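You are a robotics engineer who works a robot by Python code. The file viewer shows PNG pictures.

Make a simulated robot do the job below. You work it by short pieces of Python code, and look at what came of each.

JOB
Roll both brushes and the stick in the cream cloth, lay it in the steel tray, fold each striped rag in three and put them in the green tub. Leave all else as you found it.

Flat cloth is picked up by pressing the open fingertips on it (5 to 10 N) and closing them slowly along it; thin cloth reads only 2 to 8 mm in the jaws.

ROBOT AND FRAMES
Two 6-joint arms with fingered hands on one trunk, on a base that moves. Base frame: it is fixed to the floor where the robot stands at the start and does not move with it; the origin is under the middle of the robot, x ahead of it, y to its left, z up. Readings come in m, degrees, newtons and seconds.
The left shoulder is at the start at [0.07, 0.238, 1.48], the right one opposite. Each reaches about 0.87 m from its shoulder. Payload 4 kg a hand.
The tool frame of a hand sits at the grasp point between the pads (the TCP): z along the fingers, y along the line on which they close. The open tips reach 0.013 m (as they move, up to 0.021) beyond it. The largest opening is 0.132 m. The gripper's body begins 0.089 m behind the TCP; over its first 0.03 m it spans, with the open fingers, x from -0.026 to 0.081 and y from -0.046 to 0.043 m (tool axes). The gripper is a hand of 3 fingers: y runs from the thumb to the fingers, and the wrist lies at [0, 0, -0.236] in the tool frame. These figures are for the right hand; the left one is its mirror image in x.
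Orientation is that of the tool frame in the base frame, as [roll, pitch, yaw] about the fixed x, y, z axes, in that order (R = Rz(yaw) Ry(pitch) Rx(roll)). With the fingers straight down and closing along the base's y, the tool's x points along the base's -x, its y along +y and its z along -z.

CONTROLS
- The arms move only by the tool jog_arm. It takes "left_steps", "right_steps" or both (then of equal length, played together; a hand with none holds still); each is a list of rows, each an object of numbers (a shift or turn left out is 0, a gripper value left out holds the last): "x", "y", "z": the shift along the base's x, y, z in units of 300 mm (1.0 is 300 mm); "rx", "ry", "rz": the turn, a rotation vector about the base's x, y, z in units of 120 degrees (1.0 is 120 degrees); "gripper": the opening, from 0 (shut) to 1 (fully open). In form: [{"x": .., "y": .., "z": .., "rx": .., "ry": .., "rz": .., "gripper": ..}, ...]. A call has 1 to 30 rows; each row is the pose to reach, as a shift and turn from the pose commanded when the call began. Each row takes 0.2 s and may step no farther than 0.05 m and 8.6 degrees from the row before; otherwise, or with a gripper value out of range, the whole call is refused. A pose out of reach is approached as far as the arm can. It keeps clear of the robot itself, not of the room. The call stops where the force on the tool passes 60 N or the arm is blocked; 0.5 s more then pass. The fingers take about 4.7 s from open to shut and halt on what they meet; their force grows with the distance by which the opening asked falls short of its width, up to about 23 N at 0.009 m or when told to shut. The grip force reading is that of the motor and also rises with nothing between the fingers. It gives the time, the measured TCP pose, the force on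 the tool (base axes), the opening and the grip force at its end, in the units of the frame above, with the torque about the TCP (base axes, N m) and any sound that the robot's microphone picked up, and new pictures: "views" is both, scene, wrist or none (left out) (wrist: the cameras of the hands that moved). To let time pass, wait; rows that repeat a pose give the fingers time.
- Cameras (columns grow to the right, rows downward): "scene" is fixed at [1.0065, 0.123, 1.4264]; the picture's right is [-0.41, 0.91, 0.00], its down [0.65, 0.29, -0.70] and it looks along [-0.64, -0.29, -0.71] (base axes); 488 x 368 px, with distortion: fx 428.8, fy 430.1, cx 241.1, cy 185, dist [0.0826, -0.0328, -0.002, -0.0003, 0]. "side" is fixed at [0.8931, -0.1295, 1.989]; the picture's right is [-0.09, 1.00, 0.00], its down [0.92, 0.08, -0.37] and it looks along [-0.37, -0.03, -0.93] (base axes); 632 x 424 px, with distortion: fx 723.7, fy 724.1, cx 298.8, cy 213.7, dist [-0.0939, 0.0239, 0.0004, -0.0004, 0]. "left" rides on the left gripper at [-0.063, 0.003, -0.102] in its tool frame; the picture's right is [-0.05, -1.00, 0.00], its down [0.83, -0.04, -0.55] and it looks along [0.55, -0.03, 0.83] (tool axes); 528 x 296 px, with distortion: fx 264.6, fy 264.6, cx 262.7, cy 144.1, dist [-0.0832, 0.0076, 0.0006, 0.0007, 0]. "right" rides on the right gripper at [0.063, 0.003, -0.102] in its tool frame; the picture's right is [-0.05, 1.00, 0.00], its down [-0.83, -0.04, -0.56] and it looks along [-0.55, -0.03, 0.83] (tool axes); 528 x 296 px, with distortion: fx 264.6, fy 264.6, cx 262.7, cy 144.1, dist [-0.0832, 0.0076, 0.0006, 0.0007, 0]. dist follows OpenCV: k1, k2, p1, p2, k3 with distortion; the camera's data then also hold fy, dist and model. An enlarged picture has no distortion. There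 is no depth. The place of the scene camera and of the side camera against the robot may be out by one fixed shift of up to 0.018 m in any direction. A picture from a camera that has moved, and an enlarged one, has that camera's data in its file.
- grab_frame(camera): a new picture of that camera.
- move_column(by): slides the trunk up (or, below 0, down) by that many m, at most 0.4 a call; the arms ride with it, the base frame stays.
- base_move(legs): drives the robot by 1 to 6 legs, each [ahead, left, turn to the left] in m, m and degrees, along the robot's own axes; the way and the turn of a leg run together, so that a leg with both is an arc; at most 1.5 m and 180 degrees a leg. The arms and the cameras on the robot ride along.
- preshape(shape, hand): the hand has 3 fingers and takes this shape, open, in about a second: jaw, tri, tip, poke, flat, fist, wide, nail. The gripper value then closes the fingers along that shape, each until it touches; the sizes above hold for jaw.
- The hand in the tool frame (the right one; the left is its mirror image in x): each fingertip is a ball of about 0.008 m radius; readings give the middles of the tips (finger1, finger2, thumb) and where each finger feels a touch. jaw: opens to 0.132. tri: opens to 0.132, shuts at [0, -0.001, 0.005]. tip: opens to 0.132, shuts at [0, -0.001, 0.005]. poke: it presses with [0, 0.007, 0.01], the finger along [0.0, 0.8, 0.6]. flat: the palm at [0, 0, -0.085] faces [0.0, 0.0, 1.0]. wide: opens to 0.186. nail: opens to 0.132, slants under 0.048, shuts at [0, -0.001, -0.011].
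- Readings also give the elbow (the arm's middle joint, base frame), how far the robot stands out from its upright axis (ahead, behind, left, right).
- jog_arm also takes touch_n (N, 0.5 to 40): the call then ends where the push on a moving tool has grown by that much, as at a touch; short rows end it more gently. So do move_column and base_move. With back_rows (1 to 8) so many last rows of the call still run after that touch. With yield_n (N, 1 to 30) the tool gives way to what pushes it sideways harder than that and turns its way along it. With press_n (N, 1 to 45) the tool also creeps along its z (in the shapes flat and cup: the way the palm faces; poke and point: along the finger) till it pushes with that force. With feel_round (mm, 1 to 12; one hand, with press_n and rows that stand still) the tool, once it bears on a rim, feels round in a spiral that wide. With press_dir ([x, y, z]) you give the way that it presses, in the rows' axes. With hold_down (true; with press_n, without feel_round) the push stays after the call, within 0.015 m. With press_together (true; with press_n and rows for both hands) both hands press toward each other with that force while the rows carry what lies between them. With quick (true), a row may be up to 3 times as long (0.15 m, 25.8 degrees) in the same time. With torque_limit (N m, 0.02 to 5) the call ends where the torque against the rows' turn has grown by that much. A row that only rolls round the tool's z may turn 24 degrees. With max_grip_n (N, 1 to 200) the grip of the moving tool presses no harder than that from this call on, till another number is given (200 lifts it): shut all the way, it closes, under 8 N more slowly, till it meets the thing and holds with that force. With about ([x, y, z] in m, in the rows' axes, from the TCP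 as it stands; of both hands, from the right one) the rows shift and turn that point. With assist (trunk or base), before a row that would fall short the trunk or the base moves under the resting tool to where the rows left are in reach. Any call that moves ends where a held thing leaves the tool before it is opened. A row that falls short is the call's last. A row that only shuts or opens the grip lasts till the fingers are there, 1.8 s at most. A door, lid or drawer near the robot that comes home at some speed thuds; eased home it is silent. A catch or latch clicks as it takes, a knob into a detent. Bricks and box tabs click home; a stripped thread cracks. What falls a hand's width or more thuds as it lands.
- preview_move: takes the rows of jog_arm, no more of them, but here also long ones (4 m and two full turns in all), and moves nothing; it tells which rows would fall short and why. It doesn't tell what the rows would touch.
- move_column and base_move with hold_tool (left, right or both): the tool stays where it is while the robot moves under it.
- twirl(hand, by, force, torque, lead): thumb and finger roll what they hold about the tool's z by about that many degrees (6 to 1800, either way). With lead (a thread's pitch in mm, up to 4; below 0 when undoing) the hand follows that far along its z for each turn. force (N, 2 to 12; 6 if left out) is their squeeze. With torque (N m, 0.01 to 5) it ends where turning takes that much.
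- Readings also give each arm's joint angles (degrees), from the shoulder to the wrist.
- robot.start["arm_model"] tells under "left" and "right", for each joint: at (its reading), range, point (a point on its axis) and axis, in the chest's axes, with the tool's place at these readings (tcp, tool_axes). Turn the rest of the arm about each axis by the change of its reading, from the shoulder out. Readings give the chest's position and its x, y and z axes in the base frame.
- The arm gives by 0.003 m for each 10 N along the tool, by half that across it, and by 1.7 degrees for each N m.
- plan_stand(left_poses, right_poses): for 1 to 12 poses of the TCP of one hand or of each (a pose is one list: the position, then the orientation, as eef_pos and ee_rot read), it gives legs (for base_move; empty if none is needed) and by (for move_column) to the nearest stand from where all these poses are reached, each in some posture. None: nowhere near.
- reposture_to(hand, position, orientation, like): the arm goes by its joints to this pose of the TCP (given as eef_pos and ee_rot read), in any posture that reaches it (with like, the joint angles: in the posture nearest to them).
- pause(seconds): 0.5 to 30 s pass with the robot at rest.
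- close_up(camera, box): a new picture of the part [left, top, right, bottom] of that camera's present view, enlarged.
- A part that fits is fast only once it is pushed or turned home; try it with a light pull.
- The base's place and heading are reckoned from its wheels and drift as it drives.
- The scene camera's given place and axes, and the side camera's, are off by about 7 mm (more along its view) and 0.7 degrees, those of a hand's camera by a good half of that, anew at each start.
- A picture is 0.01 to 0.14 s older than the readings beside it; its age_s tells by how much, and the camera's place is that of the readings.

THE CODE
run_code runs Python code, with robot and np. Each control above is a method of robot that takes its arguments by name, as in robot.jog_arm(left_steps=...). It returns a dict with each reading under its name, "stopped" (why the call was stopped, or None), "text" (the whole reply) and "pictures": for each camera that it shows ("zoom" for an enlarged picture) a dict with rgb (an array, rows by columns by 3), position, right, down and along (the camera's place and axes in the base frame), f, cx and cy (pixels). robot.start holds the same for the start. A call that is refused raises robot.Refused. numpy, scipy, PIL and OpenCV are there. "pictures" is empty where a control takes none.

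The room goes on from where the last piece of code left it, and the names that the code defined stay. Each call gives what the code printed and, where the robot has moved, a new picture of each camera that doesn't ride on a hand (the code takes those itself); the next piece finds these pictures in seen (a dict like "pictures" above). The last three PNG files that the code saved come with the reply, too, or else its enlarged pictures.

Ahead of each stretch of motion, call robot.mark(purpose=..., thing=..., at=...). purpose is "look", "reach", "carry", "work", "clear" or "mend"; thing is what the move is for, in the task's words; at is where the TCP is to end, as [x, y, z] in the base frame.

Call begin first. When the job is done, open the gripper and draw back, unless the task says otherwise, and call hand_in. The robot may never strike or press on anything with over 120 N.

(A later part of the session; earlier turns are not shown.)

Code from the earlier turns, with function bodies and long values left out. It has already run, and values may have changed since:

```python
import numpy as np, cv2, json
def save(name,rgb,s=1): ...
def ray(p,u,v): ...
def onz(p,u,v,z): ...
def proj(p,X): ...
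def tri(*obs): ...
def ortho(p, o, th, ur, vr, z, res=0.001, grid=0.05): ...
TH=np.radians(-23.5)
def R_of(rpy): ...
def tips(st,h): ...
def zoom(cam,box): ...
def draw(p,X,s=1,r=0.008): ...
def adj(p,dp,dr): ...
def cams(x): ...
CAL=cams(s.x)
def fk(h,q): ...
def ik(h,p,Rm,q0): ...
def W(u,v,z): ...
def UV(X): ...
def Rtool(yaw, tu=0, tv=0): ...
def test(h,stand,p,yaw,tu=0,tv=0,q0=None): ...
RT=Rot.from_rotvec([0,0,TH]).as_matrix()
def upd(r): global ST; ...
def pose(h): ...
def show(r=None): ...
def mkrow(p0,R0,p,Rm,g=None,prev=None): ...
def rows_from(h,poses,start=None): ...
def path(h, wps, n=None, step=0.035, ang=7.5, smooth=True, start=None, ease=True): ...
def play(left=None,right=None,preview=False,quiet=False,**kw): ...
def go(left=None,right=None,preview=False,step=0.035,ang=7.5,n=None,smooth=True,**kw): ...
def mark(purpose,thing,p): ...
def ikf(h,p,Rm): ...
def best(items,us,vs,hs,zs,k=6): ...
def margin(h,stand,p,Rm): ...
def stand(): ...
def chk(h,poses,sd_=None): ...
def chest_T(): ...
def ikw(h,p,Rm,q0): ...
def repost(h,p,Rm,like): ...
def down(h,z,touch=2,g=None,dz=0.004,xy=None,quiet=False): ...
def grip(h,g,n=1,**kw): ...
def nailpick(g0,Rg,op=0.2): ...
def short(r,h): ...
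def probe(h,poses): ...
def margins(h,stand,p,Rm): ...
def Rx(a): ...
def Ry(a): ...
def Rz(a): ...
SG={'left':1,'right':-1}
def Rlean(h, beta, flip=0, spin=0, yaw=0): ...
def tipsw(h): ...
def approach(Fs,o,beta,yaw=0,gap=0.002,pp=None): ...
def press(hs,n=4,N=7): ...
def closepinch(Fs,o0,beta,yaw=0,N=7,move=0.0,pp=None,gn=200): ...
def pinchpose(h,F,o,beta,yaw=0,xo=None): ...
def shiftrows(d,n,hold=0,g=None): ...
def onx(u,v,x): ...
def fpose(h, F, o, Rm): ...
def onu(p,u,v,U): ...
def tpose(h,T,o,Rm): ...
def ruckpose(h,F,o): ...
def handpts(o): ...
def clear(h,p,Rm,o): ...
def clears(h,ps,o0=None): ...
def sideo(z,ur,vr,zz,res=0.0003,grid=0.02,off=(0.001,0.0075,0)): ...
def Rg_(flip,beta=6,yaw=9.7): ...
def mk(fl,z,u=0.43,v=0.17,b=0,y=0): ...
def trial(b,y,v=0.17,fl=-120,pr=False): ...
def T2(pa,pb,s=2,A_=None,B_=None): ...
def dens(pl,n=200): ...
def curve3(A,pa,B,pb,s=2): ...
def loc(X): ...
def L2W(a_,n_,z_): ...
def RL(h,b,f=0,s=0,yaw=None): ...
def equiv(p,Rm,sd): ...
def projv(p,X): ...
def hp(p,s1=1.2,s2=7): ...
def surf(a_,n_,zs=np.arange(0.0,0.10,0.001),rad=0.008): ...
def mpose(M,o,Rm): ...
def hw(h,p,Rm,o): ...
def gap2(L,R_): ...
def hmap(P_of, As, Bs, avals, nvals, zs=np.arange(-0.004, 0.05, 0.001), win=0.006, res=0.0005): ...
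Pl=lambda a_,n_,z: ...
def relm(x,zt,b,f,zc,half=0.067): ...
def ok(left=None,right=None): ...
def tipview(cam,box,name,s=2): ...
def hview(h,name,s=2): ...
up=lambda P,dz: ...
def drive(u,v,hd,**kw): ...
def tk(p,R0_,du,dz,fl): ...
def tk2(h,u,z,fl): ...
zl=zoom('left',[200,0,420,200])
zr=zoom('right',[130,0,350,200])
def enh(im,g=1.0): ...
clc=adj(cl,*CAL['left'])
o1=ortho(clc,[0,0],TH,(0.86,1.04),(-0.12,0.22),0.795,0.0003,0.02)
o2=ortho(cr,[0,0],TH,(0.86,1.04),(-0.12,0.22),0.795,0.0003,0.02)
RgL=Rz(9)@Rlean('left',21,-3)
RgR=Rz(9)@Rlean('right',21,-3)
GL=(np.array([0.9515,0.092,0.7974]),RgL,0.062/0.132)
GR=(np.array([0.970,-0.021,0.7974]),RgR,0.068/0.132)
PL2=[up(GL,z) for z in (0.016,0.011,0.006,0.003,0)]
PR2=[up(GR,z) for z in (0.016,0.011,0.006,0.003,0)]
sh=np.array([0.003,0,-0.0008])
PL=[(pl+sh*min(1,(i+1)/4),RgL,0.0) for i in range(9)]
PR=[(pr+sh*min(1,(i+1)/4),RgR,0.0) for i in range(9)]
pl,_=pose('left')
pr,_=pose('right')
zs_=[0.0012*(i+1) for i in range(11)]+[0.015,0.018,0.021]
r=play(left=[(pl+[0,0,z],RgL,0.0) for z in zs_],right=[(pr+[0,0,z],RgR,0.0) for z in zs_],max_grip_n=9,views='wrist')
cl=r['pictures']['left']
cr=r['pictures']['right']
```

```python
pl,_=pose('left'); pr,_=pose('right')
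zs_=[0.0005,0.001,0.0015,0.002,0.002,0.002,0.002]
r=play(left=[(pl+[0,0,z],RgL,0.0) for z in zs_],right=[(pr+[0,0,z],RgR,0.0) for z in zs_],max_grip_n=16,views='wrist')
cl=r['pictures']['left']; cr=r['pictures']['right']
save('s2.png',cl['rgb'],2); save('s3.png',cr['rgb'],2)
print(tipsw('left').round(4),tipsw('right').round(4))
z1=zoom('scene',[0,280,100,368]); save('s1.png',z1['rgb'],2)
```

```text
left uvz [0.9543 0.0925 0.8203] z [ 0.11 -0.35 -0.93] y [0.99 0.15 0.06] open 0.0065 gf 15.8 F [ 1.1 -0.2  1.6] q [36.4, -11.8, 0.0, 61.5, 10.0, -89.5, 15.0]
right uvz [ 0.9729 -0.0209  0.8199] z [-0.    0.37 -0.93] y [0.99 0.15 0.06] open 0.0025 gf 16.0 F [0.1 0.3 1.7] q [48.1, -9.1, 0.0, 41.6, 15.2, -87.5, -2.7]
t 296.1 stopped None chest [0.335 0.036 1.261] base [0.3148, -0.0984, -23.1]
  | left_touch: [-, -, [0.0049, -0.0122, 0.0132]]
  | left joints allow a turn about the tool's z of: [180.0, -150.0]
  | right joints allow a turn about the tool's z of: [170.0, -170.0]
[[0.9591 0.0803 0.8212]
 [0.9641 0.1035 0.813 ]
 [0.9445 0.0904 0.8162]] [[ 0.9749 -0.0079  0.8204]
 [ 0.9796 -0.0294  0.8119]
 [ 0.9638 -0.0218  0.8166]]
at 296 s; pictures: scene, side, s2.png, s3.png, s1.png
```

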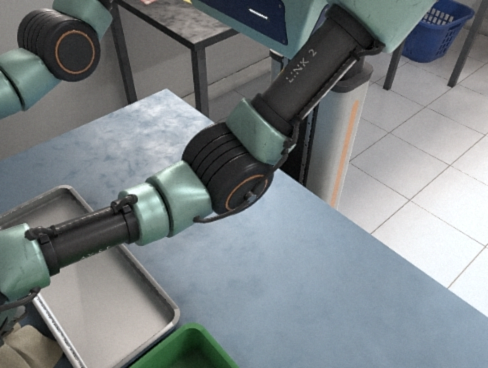

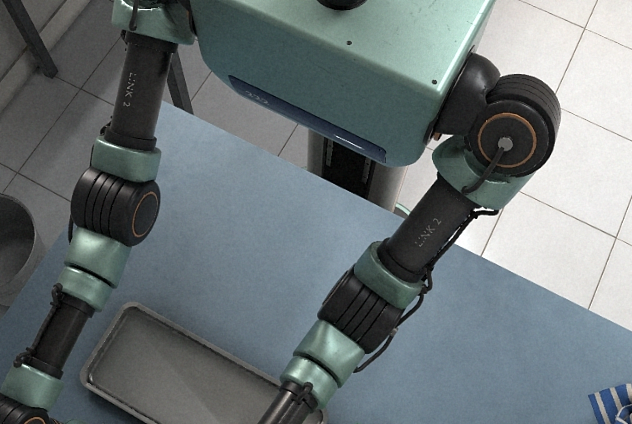

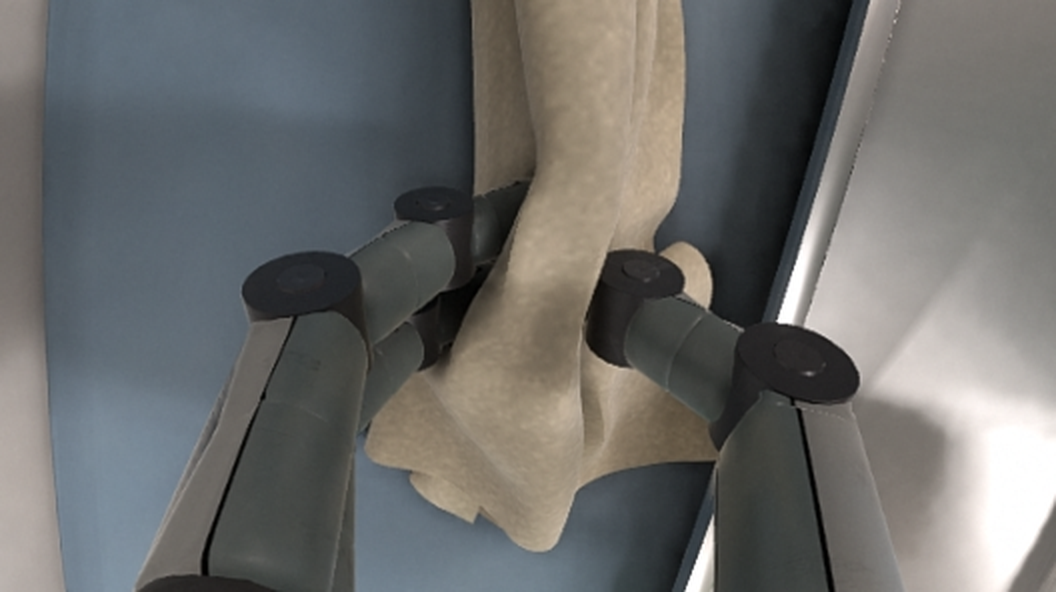

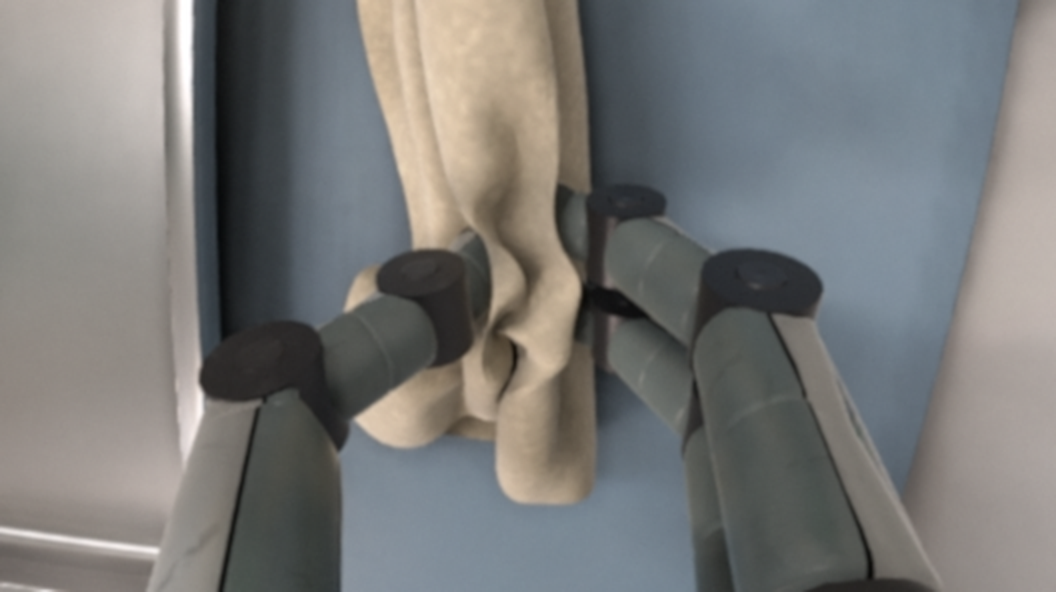

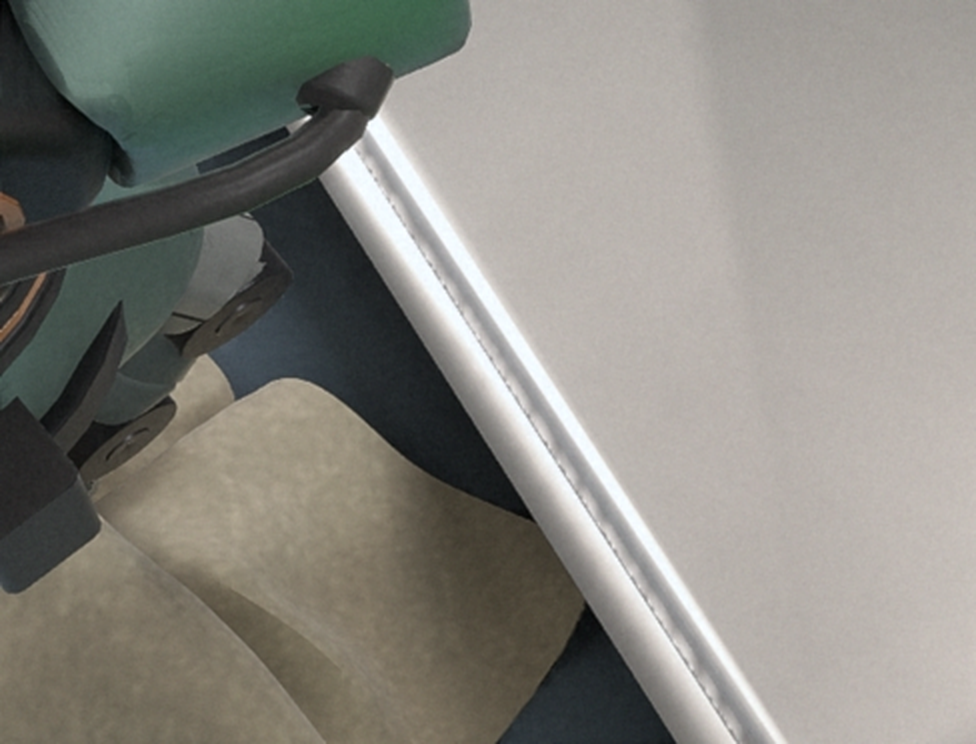

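```python
c0l,c0r=cl,cr
pl,_=pose('left'); pr,_=pose('right')
zs_=[0.003,0.007,0.012,0.017,0.022]
mark('carry','cream cloth roll',[0.81,-0.015,0.82])
r=play(left=[(pl+[0,0,z],RgL,0.0) for z in zs_],right=[(pr+[0,0,z],RgR,0.0) for z in zs_],views='wrist')
cl=r['pictures']['left']; cr=r['pictures']['right']
save('s2.png',np.hstack([c0l['rgb'][:,150:400],cl['rgb'][:,150:400]]),3); save('s3.png',np.hstack([c0r['rgb'][:,130:380],cr['rgb'][:,130:380]]),3)
z1=zoom('scene',[0,280,100,368]); save('s1.png',z1['rgb'],2)
```

```text
left uvz [0.9538 0.092  0.8413] z [ 0.1  -0.34 -0.93] y [0.99 0.15 0.05] open 0.0062 gf 16.3 F [0.9 0.3 0.8] q [37.0, -12.3, 0.0, 64.3, 9.3, -93.3, 16.0]
right uvz [ 0.9731 -0.0204  0.8418] z [-0.01  0.36 -0.93] y [0.99 0.16 0.05] open 0.0019 gf 15.5 F [-0.3 -0.1  0.5] q [48.5, -9.5, 0.0, 45.0, 14.7, -91.6, -1.7]
t 297.8 stopped None chest [0.336 0.036 1.261] base [0.3148, -0.0984, -23.1]
  | left_touch: [-, [0.0135, 0.0094, 0.0128], [0.005, -0.0104, 0.0136]]
  | left joints allow a turn about the tool's z of: [180.0, -150.0]
  | right joints allow a turn about the tool's z of: [170.0, -170.0]
at 299 s; pictures: scene, side, s2.png, s3.png, s1.png
```

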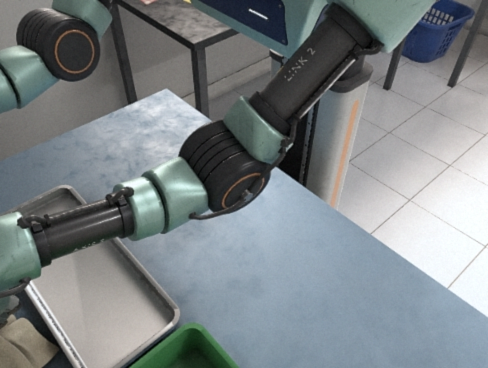

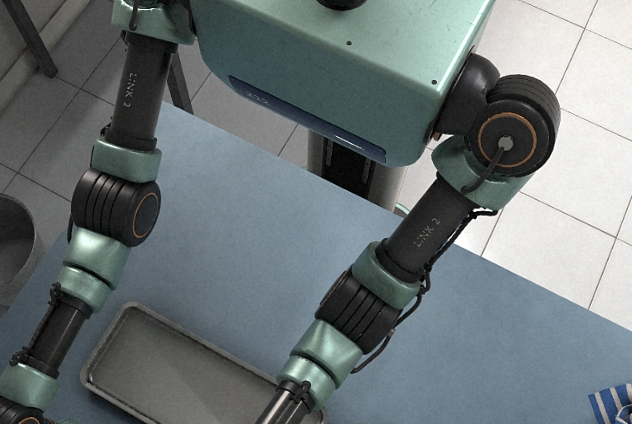

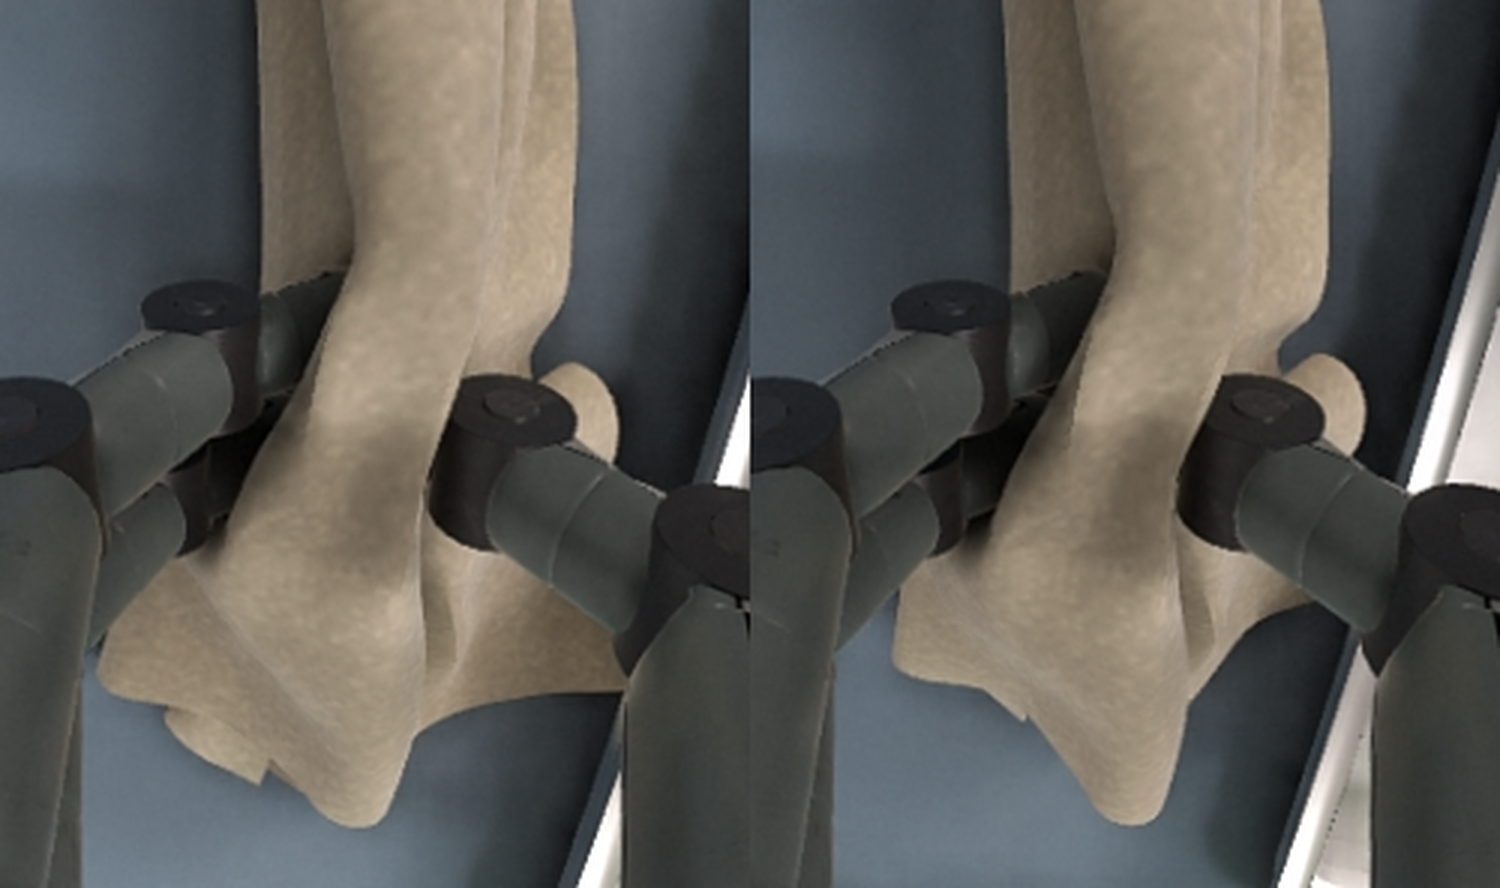

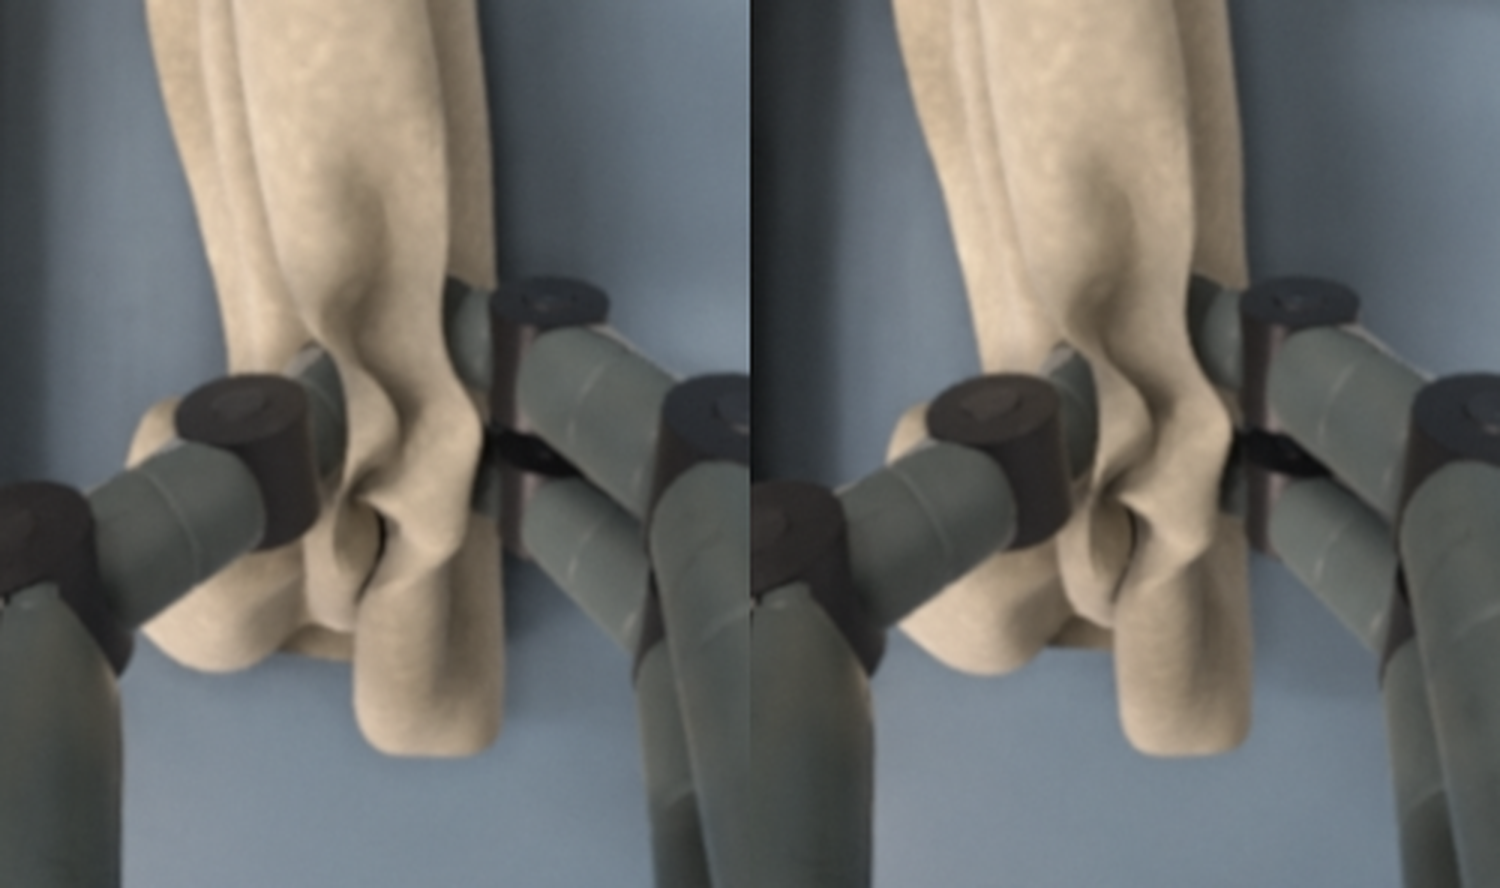

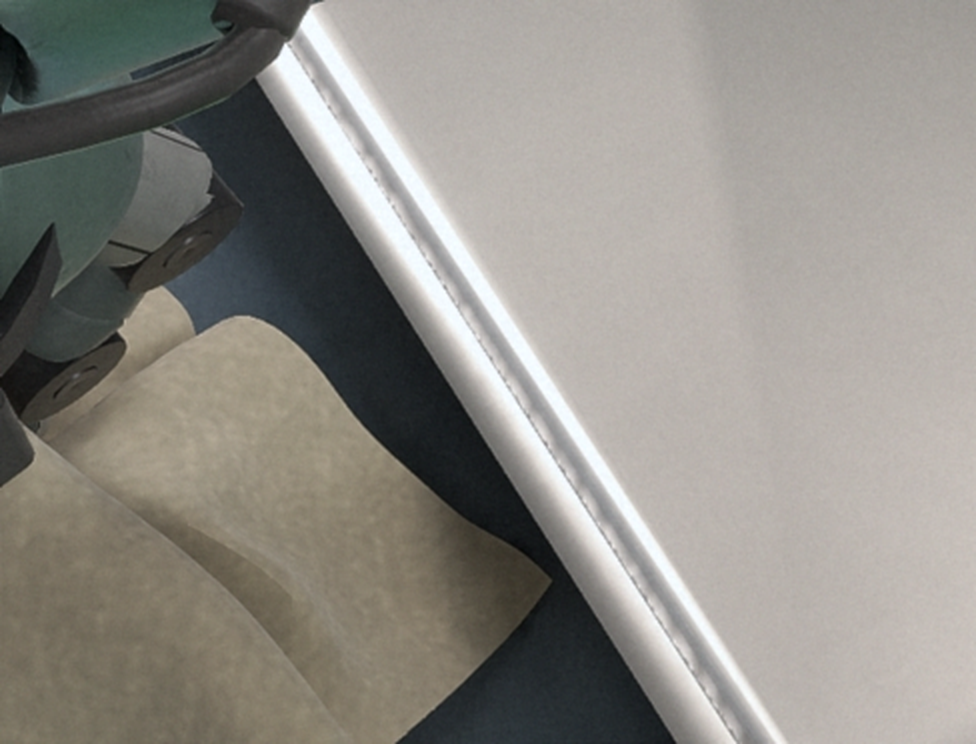

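```python
pl,_=pose('left'); pr,_=pose('right')
R0L=Rlean('left',21,-2); R0R=Rlean('right',21,-2)
tl=(np.array([0.962,0.0975,0.852]),R0L,0.0); tr=(np.array([0.962,-0.0165,0.852]),R0R,0.0)
PL=path('left',[tl],n=4); PR=path('right',[tr],n=4)
print(chk('left',PL),chk('right',PR))
if ok(PL,PR):
    r=play(left=PL,right=PR,quiet=True); print(r['stopped'])
    s=stand(); r=drive(s[0]-0.112,s[1]+0.004,s[2])
    cl=hview('left','s2.png'); cr=hview('right','s3.png')
    z1=zoom('scene',[0,240,170,368]); save('s1.png',z1['rgb'],2)
```

```text
(0.019, 'abd', 0) (0.021, 'far', 0)
None
left uvz [0.8484 0.1026 0.8522] z [ 0.03 -0.36 -0.93] y [1.   0.   0.03] open 0.0062 gf 15.7 F [0.6 0.5 1.1] q [43.0, -10.3, 0.0, 56.4, 13.3, -95.0, 8.1]
right uvz [ 0.8475 -0.0118  0.8524] z [ 0.04  0.36 -0.93] y [ 1.   -0.    0.04] open 0.0019 gf 16.3 F [-0.3  0.7 -0.1] q [42.5, -10.9, 0.0, 57.3, 12.6, -95.1, 8.6]
t 303.7 stopped None chest [0.221 0.04  1.261] base [0.2152, -0.0498, -23.3]
  | left_touch: [-, [0.0139, 0.0094, 0.0122], [0.005, -0.0108, 0.0129]]
at 304 s; pictures: scene, side, s2.png, s3.png, s1.png
```

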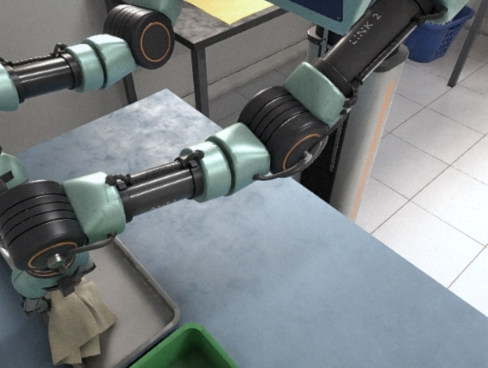

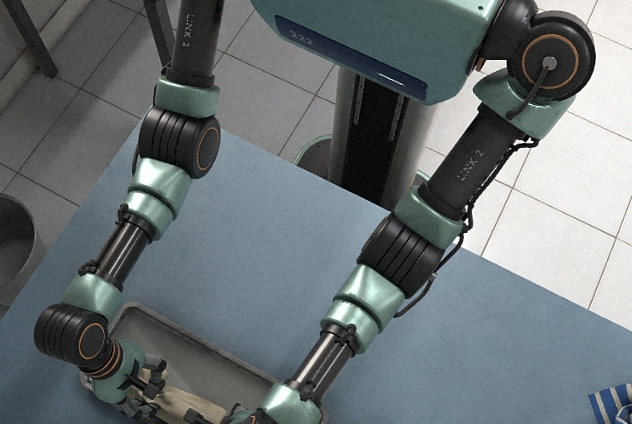

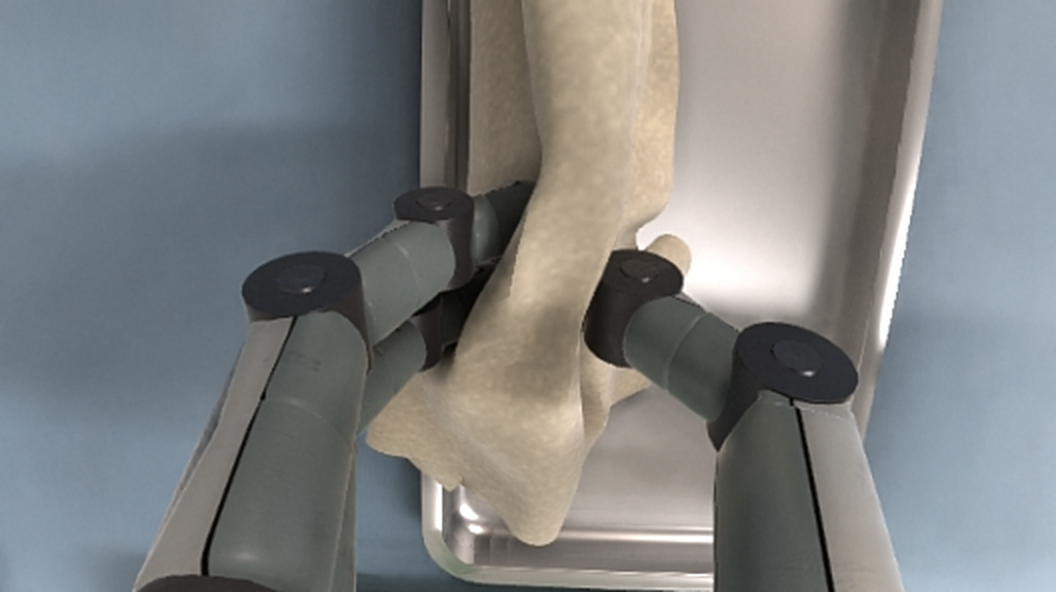

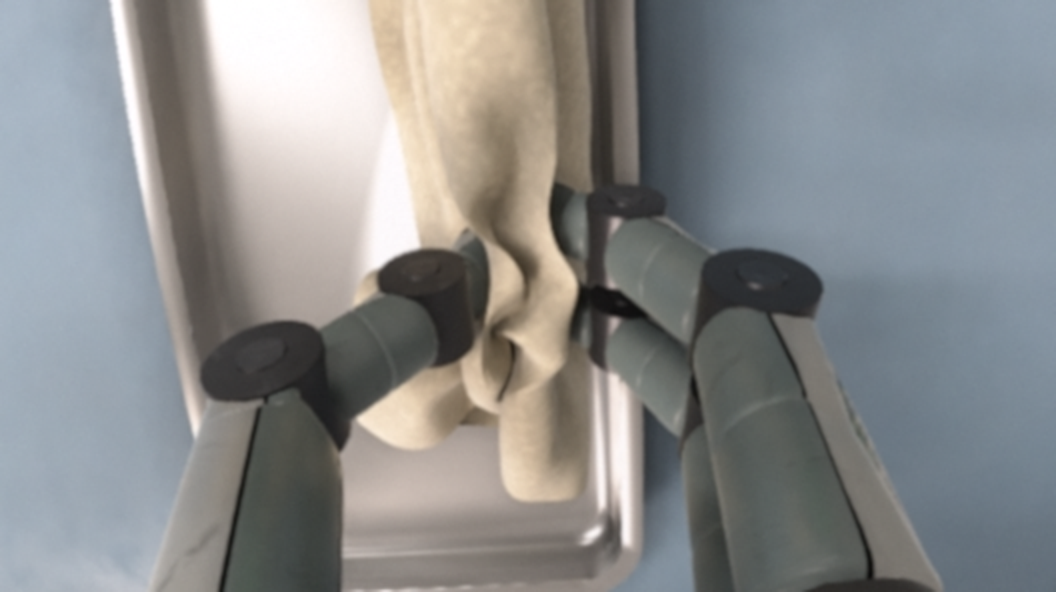

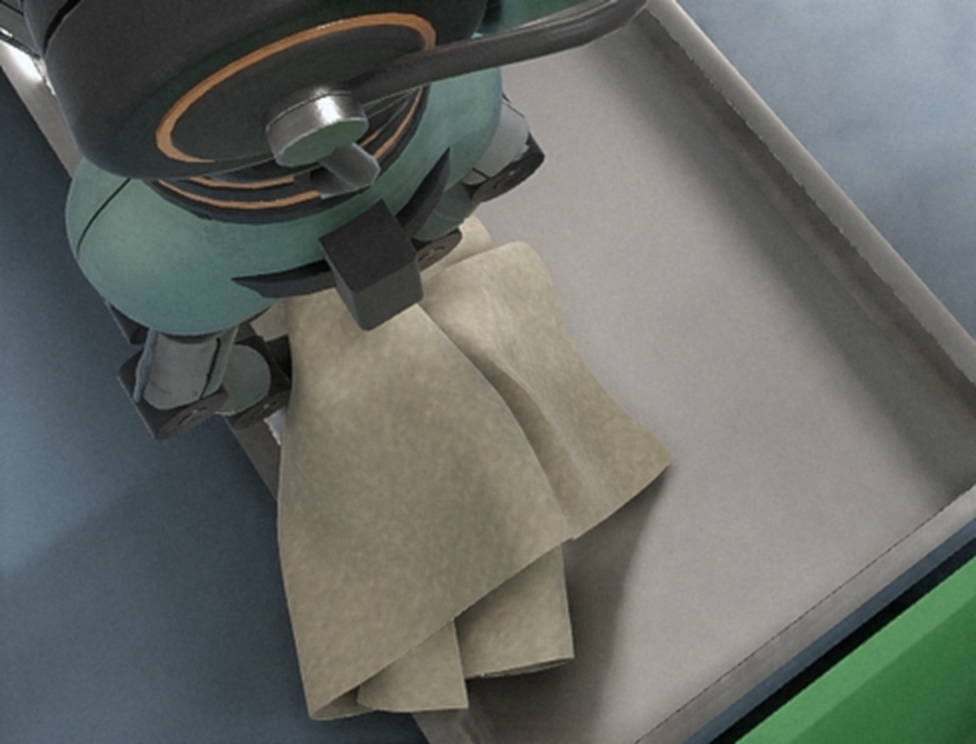

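```python
pl,_=pose('left'); pr,_=pose('right')
def tk3(h,u,z,fl):
    p=(pl if h=='left' else pr).copy(); p[0]=u; p[2]=z; p[1]-=0.004*min(1,(0.848-u)/0.04)
    return (p,Rlean(h,21,fl),0.0)
seq=[(0.825,0.846,4),(0.800,0.836,10),(0.792,0.829,12)]
PL=path('left',[tk3('left',*s_) for s_ in seq],n=8); PR=path('right',[tk3('right',*s_) for s_ in seq],n=8)
print(chk('left',PL),chk('right',PR))
if ok(PL,PR):
    mark('carry','cream cloth roll',[0.792,-0.016,0.822])
    r=play(left=PL,right=PR,quiet=True); print(r['stopped'])
    r=play(left=[tk3('left',0.792,z,12) for z in (0.827,0.825,0.823,0.821)],right=[tk3('right',0.792,z,12) for z in (0.827,0.825,0.823,0.821)],touch_n=2.5,views='wrist')
    save('s2.png',r['pictures']['left']['rgb'],2); save('s3.png',r['pictures']['right']['rgb'],2)
    z1=zoom('scene',[20,230,200,368]); save('s1.png',z1['rgb'],2)
```

```text
(0.03, 'far', 7) (0.032, 'far', 7)
None
left uvz [0.7916 0.0986 0.8251] z [-0.2  -0.36 -0.91] y [ 0.98 -0.   -0.21] open 0.0062 gf 16.2 F [0.3 0.5 2.1] q [42.3, -10.4, 0.0, 51.7, 15.3, -103.0, 11.9]
right uvz [ 0.7919 -0.0154  0.8251] z [-0.2   0.35 -0.91] y [ 0.98  0.   -0.21] open 0.0009 gf 11.1 F [ 0.1 -0.6  1.9] q [41.9, -10.2, 0.0, 52.7, 15.1, -103.4, 12.2]
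t 308.3 stopped stopped in row 4 (right hand): the force on the tool changed by as much as was asked; the commanded pose now lies on the row's line, as far along as the tool got chest [0.221 0.041 1.261] base [0.2153, -0.0497, -23.3]
  | left_touch: [-, [0.0127, 0.0086, 0.0123], [0.0044, -0.0114, 0.0131]]
  | right_touch: [-, [-0.0162, 0.0016, 0.0133], -]
  | left joints allow a turn about the tool's z of: [180.0, -160.0]
  | right joints allow a turn about the tool's z of: [160.0, -180.0]
  | stopped in row 4 (right hand): the force on the tool changed by as much as was asked; the commanded pose now lies on the row's line, as far along as the tool got
at 309 s; pictures: scene, side, s2.png, s3.png, s1.png
```

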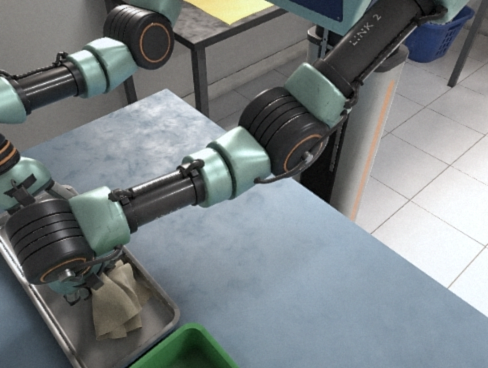

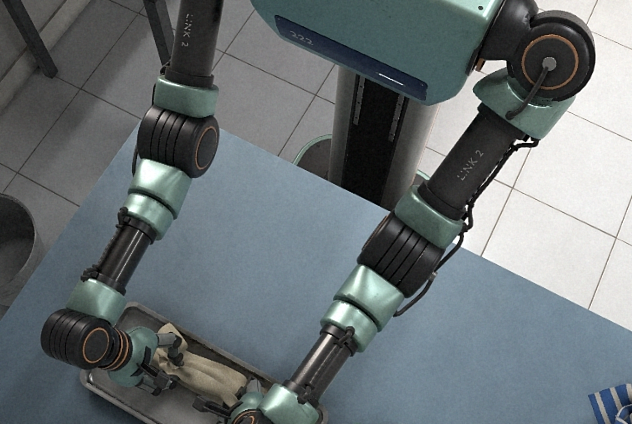

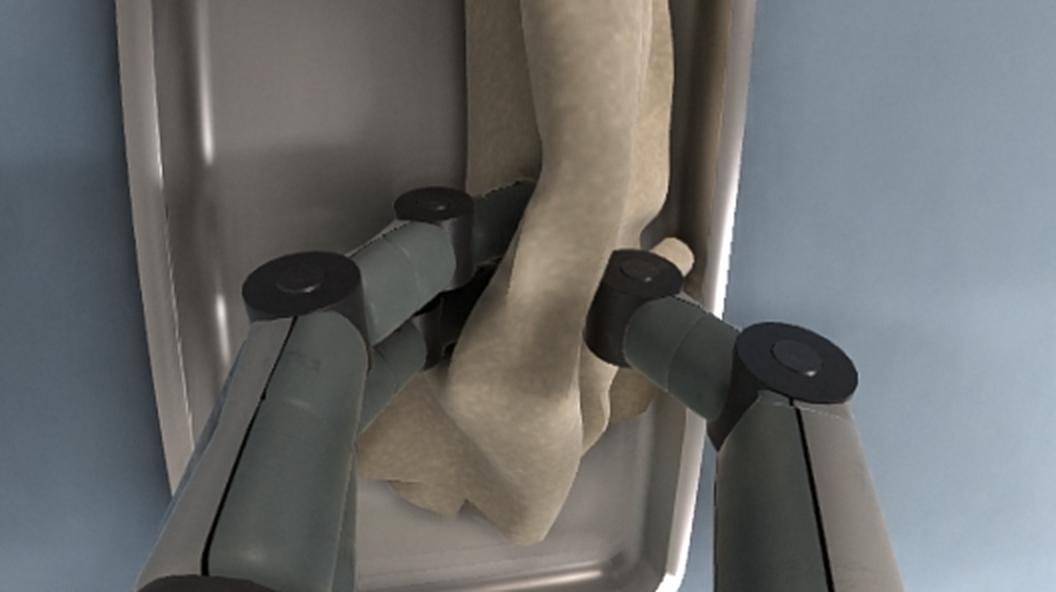

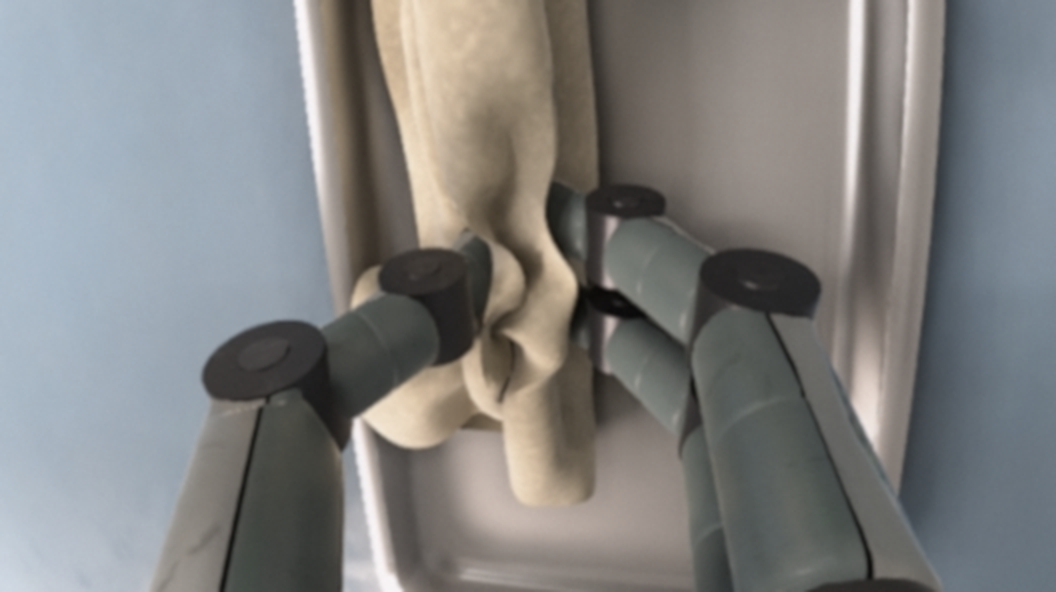

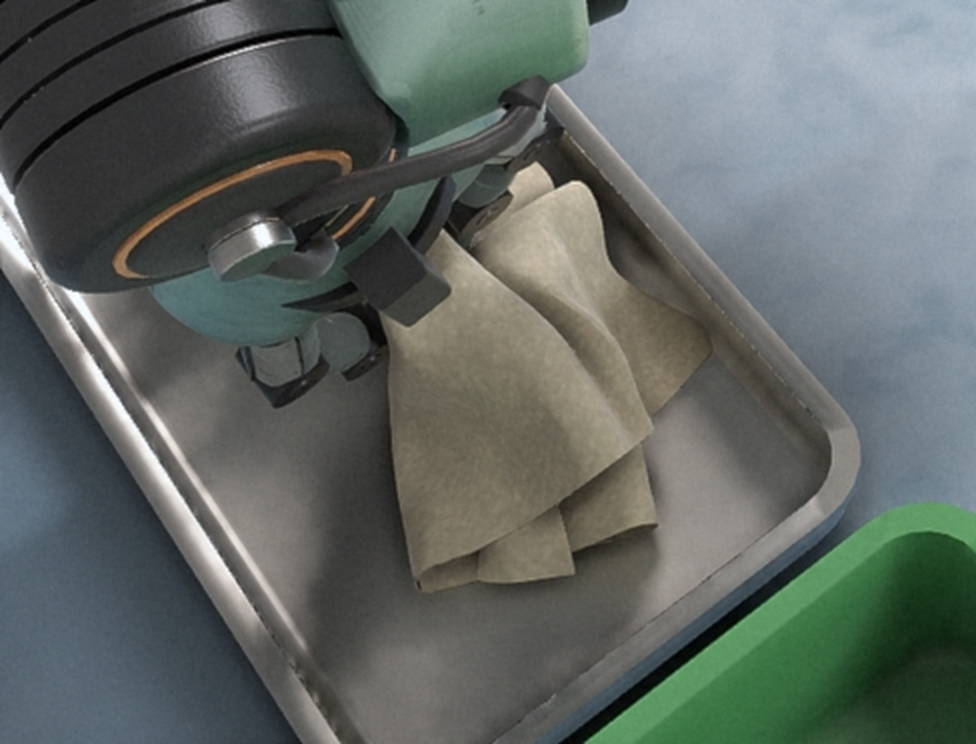

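```python
pl,_=pose('left'); pr,_=pose('right')
def rl(h,du,dv,dz,o,fl): return ((pl if h=='left' else pr)+np.array([du,SG[h]*dv,dz]),Rlean(h,21,fl),o/0.132)
seq=[(0.002,0,0.001,0.012,12),(0.004,0,0.002,0.018,12),(0.006,0,0.003,0.024,12),(0.008,0,0.004,0.030,12),(0.010,0,0.006,0.036,11),(0.012,0,0.010,0.042,10),(0.014,0.001,0.017,0.047,9),(0.016,0.003,0.027,0.052,8),(0.018,0.008,0.042,0.057,6),(0.02,0.016,0.06,0.06,4),(0.02,0.026,0.08,0.06,2),(0.02,0.036,0.098,0.06,0),(0.02,0.042,0.108,0.06,-1)]
PL=[rl('left',*s_) for s_ in seq]; PR=[rl('right',*s_) for s_ in seq]
print(chk('left',PL),chk('right',PR))
if ok(PL,PR):
    mark('clear','cream cloth roll',PR[-1][0])
    r=play(left=PL,right=PR,views='wrist',max_grip_n=200)
    cl=r['pictures']['left']; cr=r['pictures']['right']
    zl=zoom('left',[150,0,400,220]); zr=zoom('right',[130,0,380,220])
    save('s2.png',zl['rgb'],2); save('s3.png',zr['rgb'],2)
    z1=zoom('scene',[10,200,200,368]); save('s1.png',z1['rgb'],2)
```

```text
(0.006, 'wrist', 12) (0.005, 'wrist', 12)
left uvz [0.8115 0.1411 0.9332] z [ 0.02 -0.36 -0.93] y [1.   0.   0.02] open 0.0592 gf 0.0 F [0.9 0.7 1.5] q [39.5, -7.8, 0.0, 78.3, 16.1, -114.3, 11.5]
right uvz [ 0.8122 -0.0574  0.9324] z [ 0.01  0.36 -0.93] y [1.   0.   0.01] open 0.0589 gf 0.1 F [-0.3 -0.3  0.7] q [39.4, -7.2, 0.0, 78.4, 16.9, -114.3, 12.1]
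t 316.4 stopped None chest [0.221 0.041 1.261] base [0.2153, -0.0497, -23.3]
  | left joints allow a turn about the tool's z of: [180.0, -160.0]
  | right joints allow a turn about the tool's z of: [160.0, -180.0]
at 316 s; pictures: scene, side, s2.png, s3.png, s1.png
```

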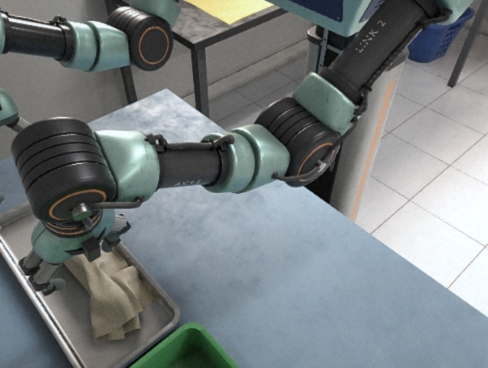

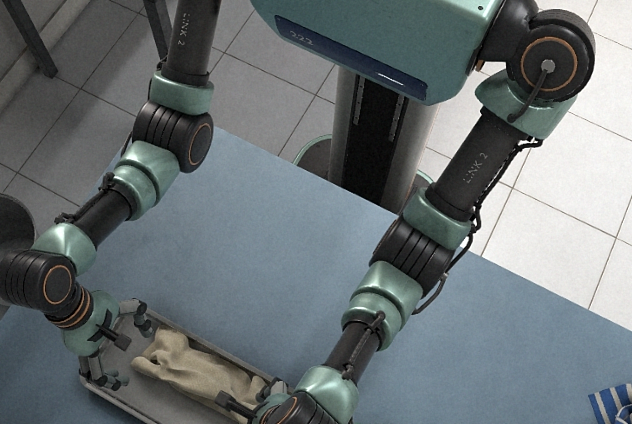

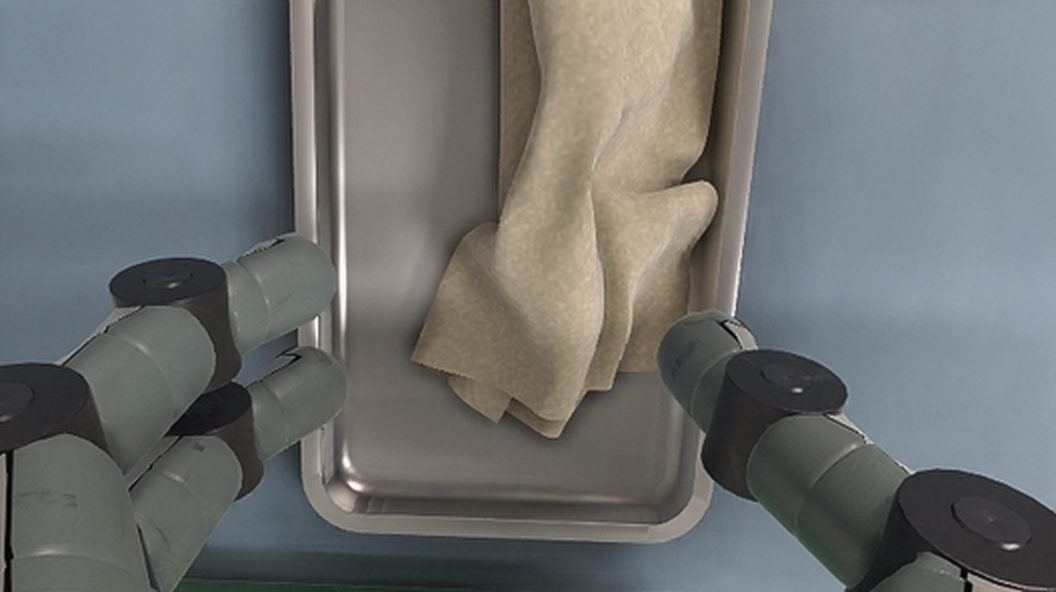

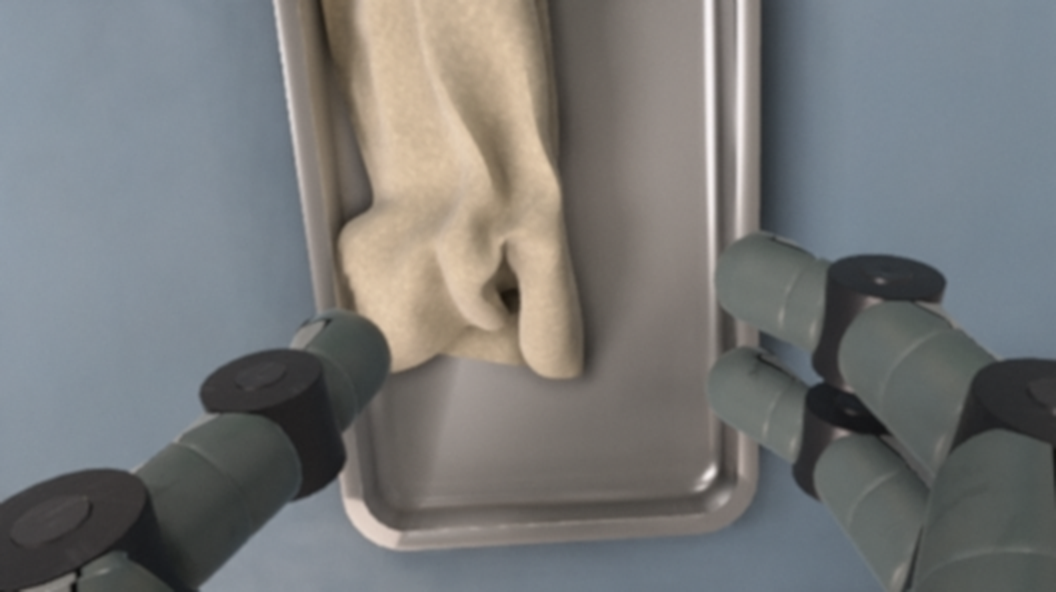

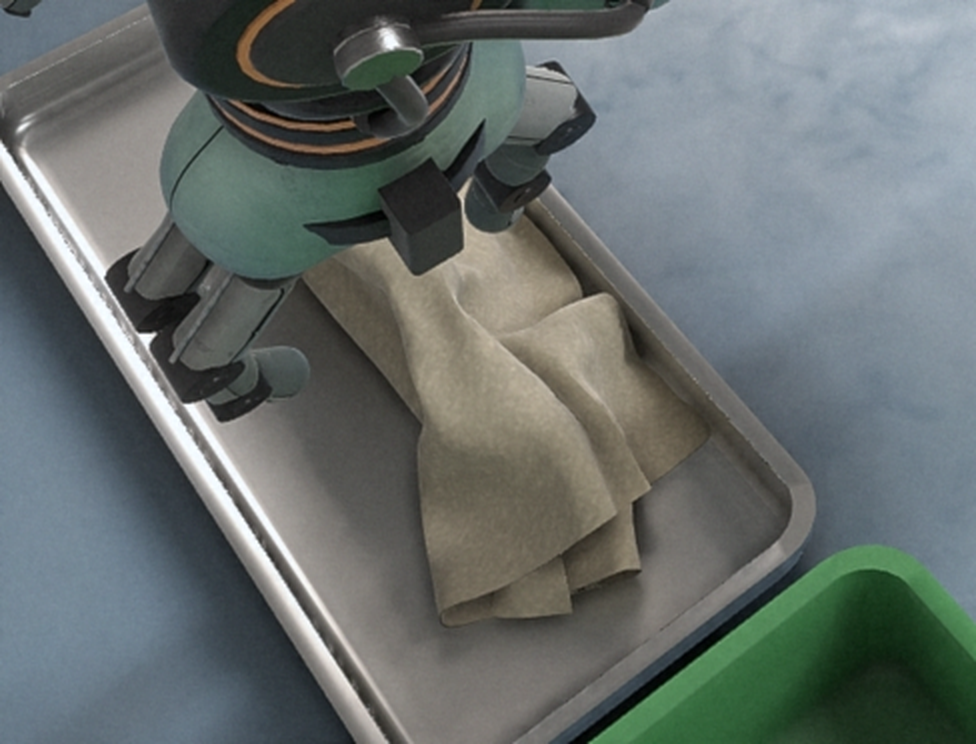

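```python
z2=zoom('side',[115,315,285,424]); save('s1.png',z2['rgb'],2)
zl=zoom('left',[220,0,360,150]); zr=zoom('right',[160,0,300,150])
save('s2.png',enh(zl['rgb']),2); save('s3.png',enh(zr['rgb']),2)
B=adj(z2,*CAL['side']); B=dict(B); B['position']=np.array(B['position'])+RT@np.array([0.003,0.011,0])
Pt=lambda v_,u_,z: np.c_[u_,v_,np.full(len(v_),0.78+z)]
for nm,c_,vr in (('R',zr,(-0.10,0.03)),):
    ag,ng,Z,Cc=hmap(Pt,c_,B,vr,(0.725,0.83),zs=np.arange(-0.002,0.07,0.001),win=0.008)
    for i in range(10,len(ag),24):
        print('%4d'%round(ag[i]*1000),' '.join(('%3d'%round(Z[j,i]*1000) if Cc[j,i]>0.3 else '  .') for j in range(20,len(ng),10)))
    print('    ',' '.join('%3d'%round(ng[j]*1000) for j in range(20,len(ng),10)))
```

```text
-95   .   .   .   .   .   3   2  -2  -2   .   .   .   .   .   .   .   .  24  20
 -83   .   .   .  15  14  14  15   .   .   .  34  39  43  58  59  58  57  46  33
 -71   .   .   .   .   9  16  22  32  36  32  36  42  -2  67  68  65  55  42  41
 -59  -2   .   .   .   .  23  26   .  48  43  42  41   .  32   .  58  57  40  38
 -47   5   4   .   .   .  18  35   .   .   .  48  48  48  51  59  60  61  35  35
 -35  12  66   .   .   .   .   .   .   .  40  45  48  25  59  60  62  69  31  33
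 -23  40  13   .  37  38   .   .   .   .  47  50  54  56   4  55  69  68  57  58
 -11  42  43  -2  52   .   .   .   .   .   .  68  69  69  69  69  68  68  67  66
   1  43  42  -2  52   5   .   .   .   .  67  69  69  69  53  69  69  35  34  27
  13  43  42  -2  -2   5  19   .   .   .   .  69  65  66  69  61  40  24  24  25
  25  43  -2   0   2   2  14  11   .   .   .  57  57  58  60  61   .   .  22  23
     735 740 745 750 755 760 765 770 775 780 785 790 795 800 805 810 815 820 825
at 316 s; pictures: s1.png, s2.png, s3.png
```

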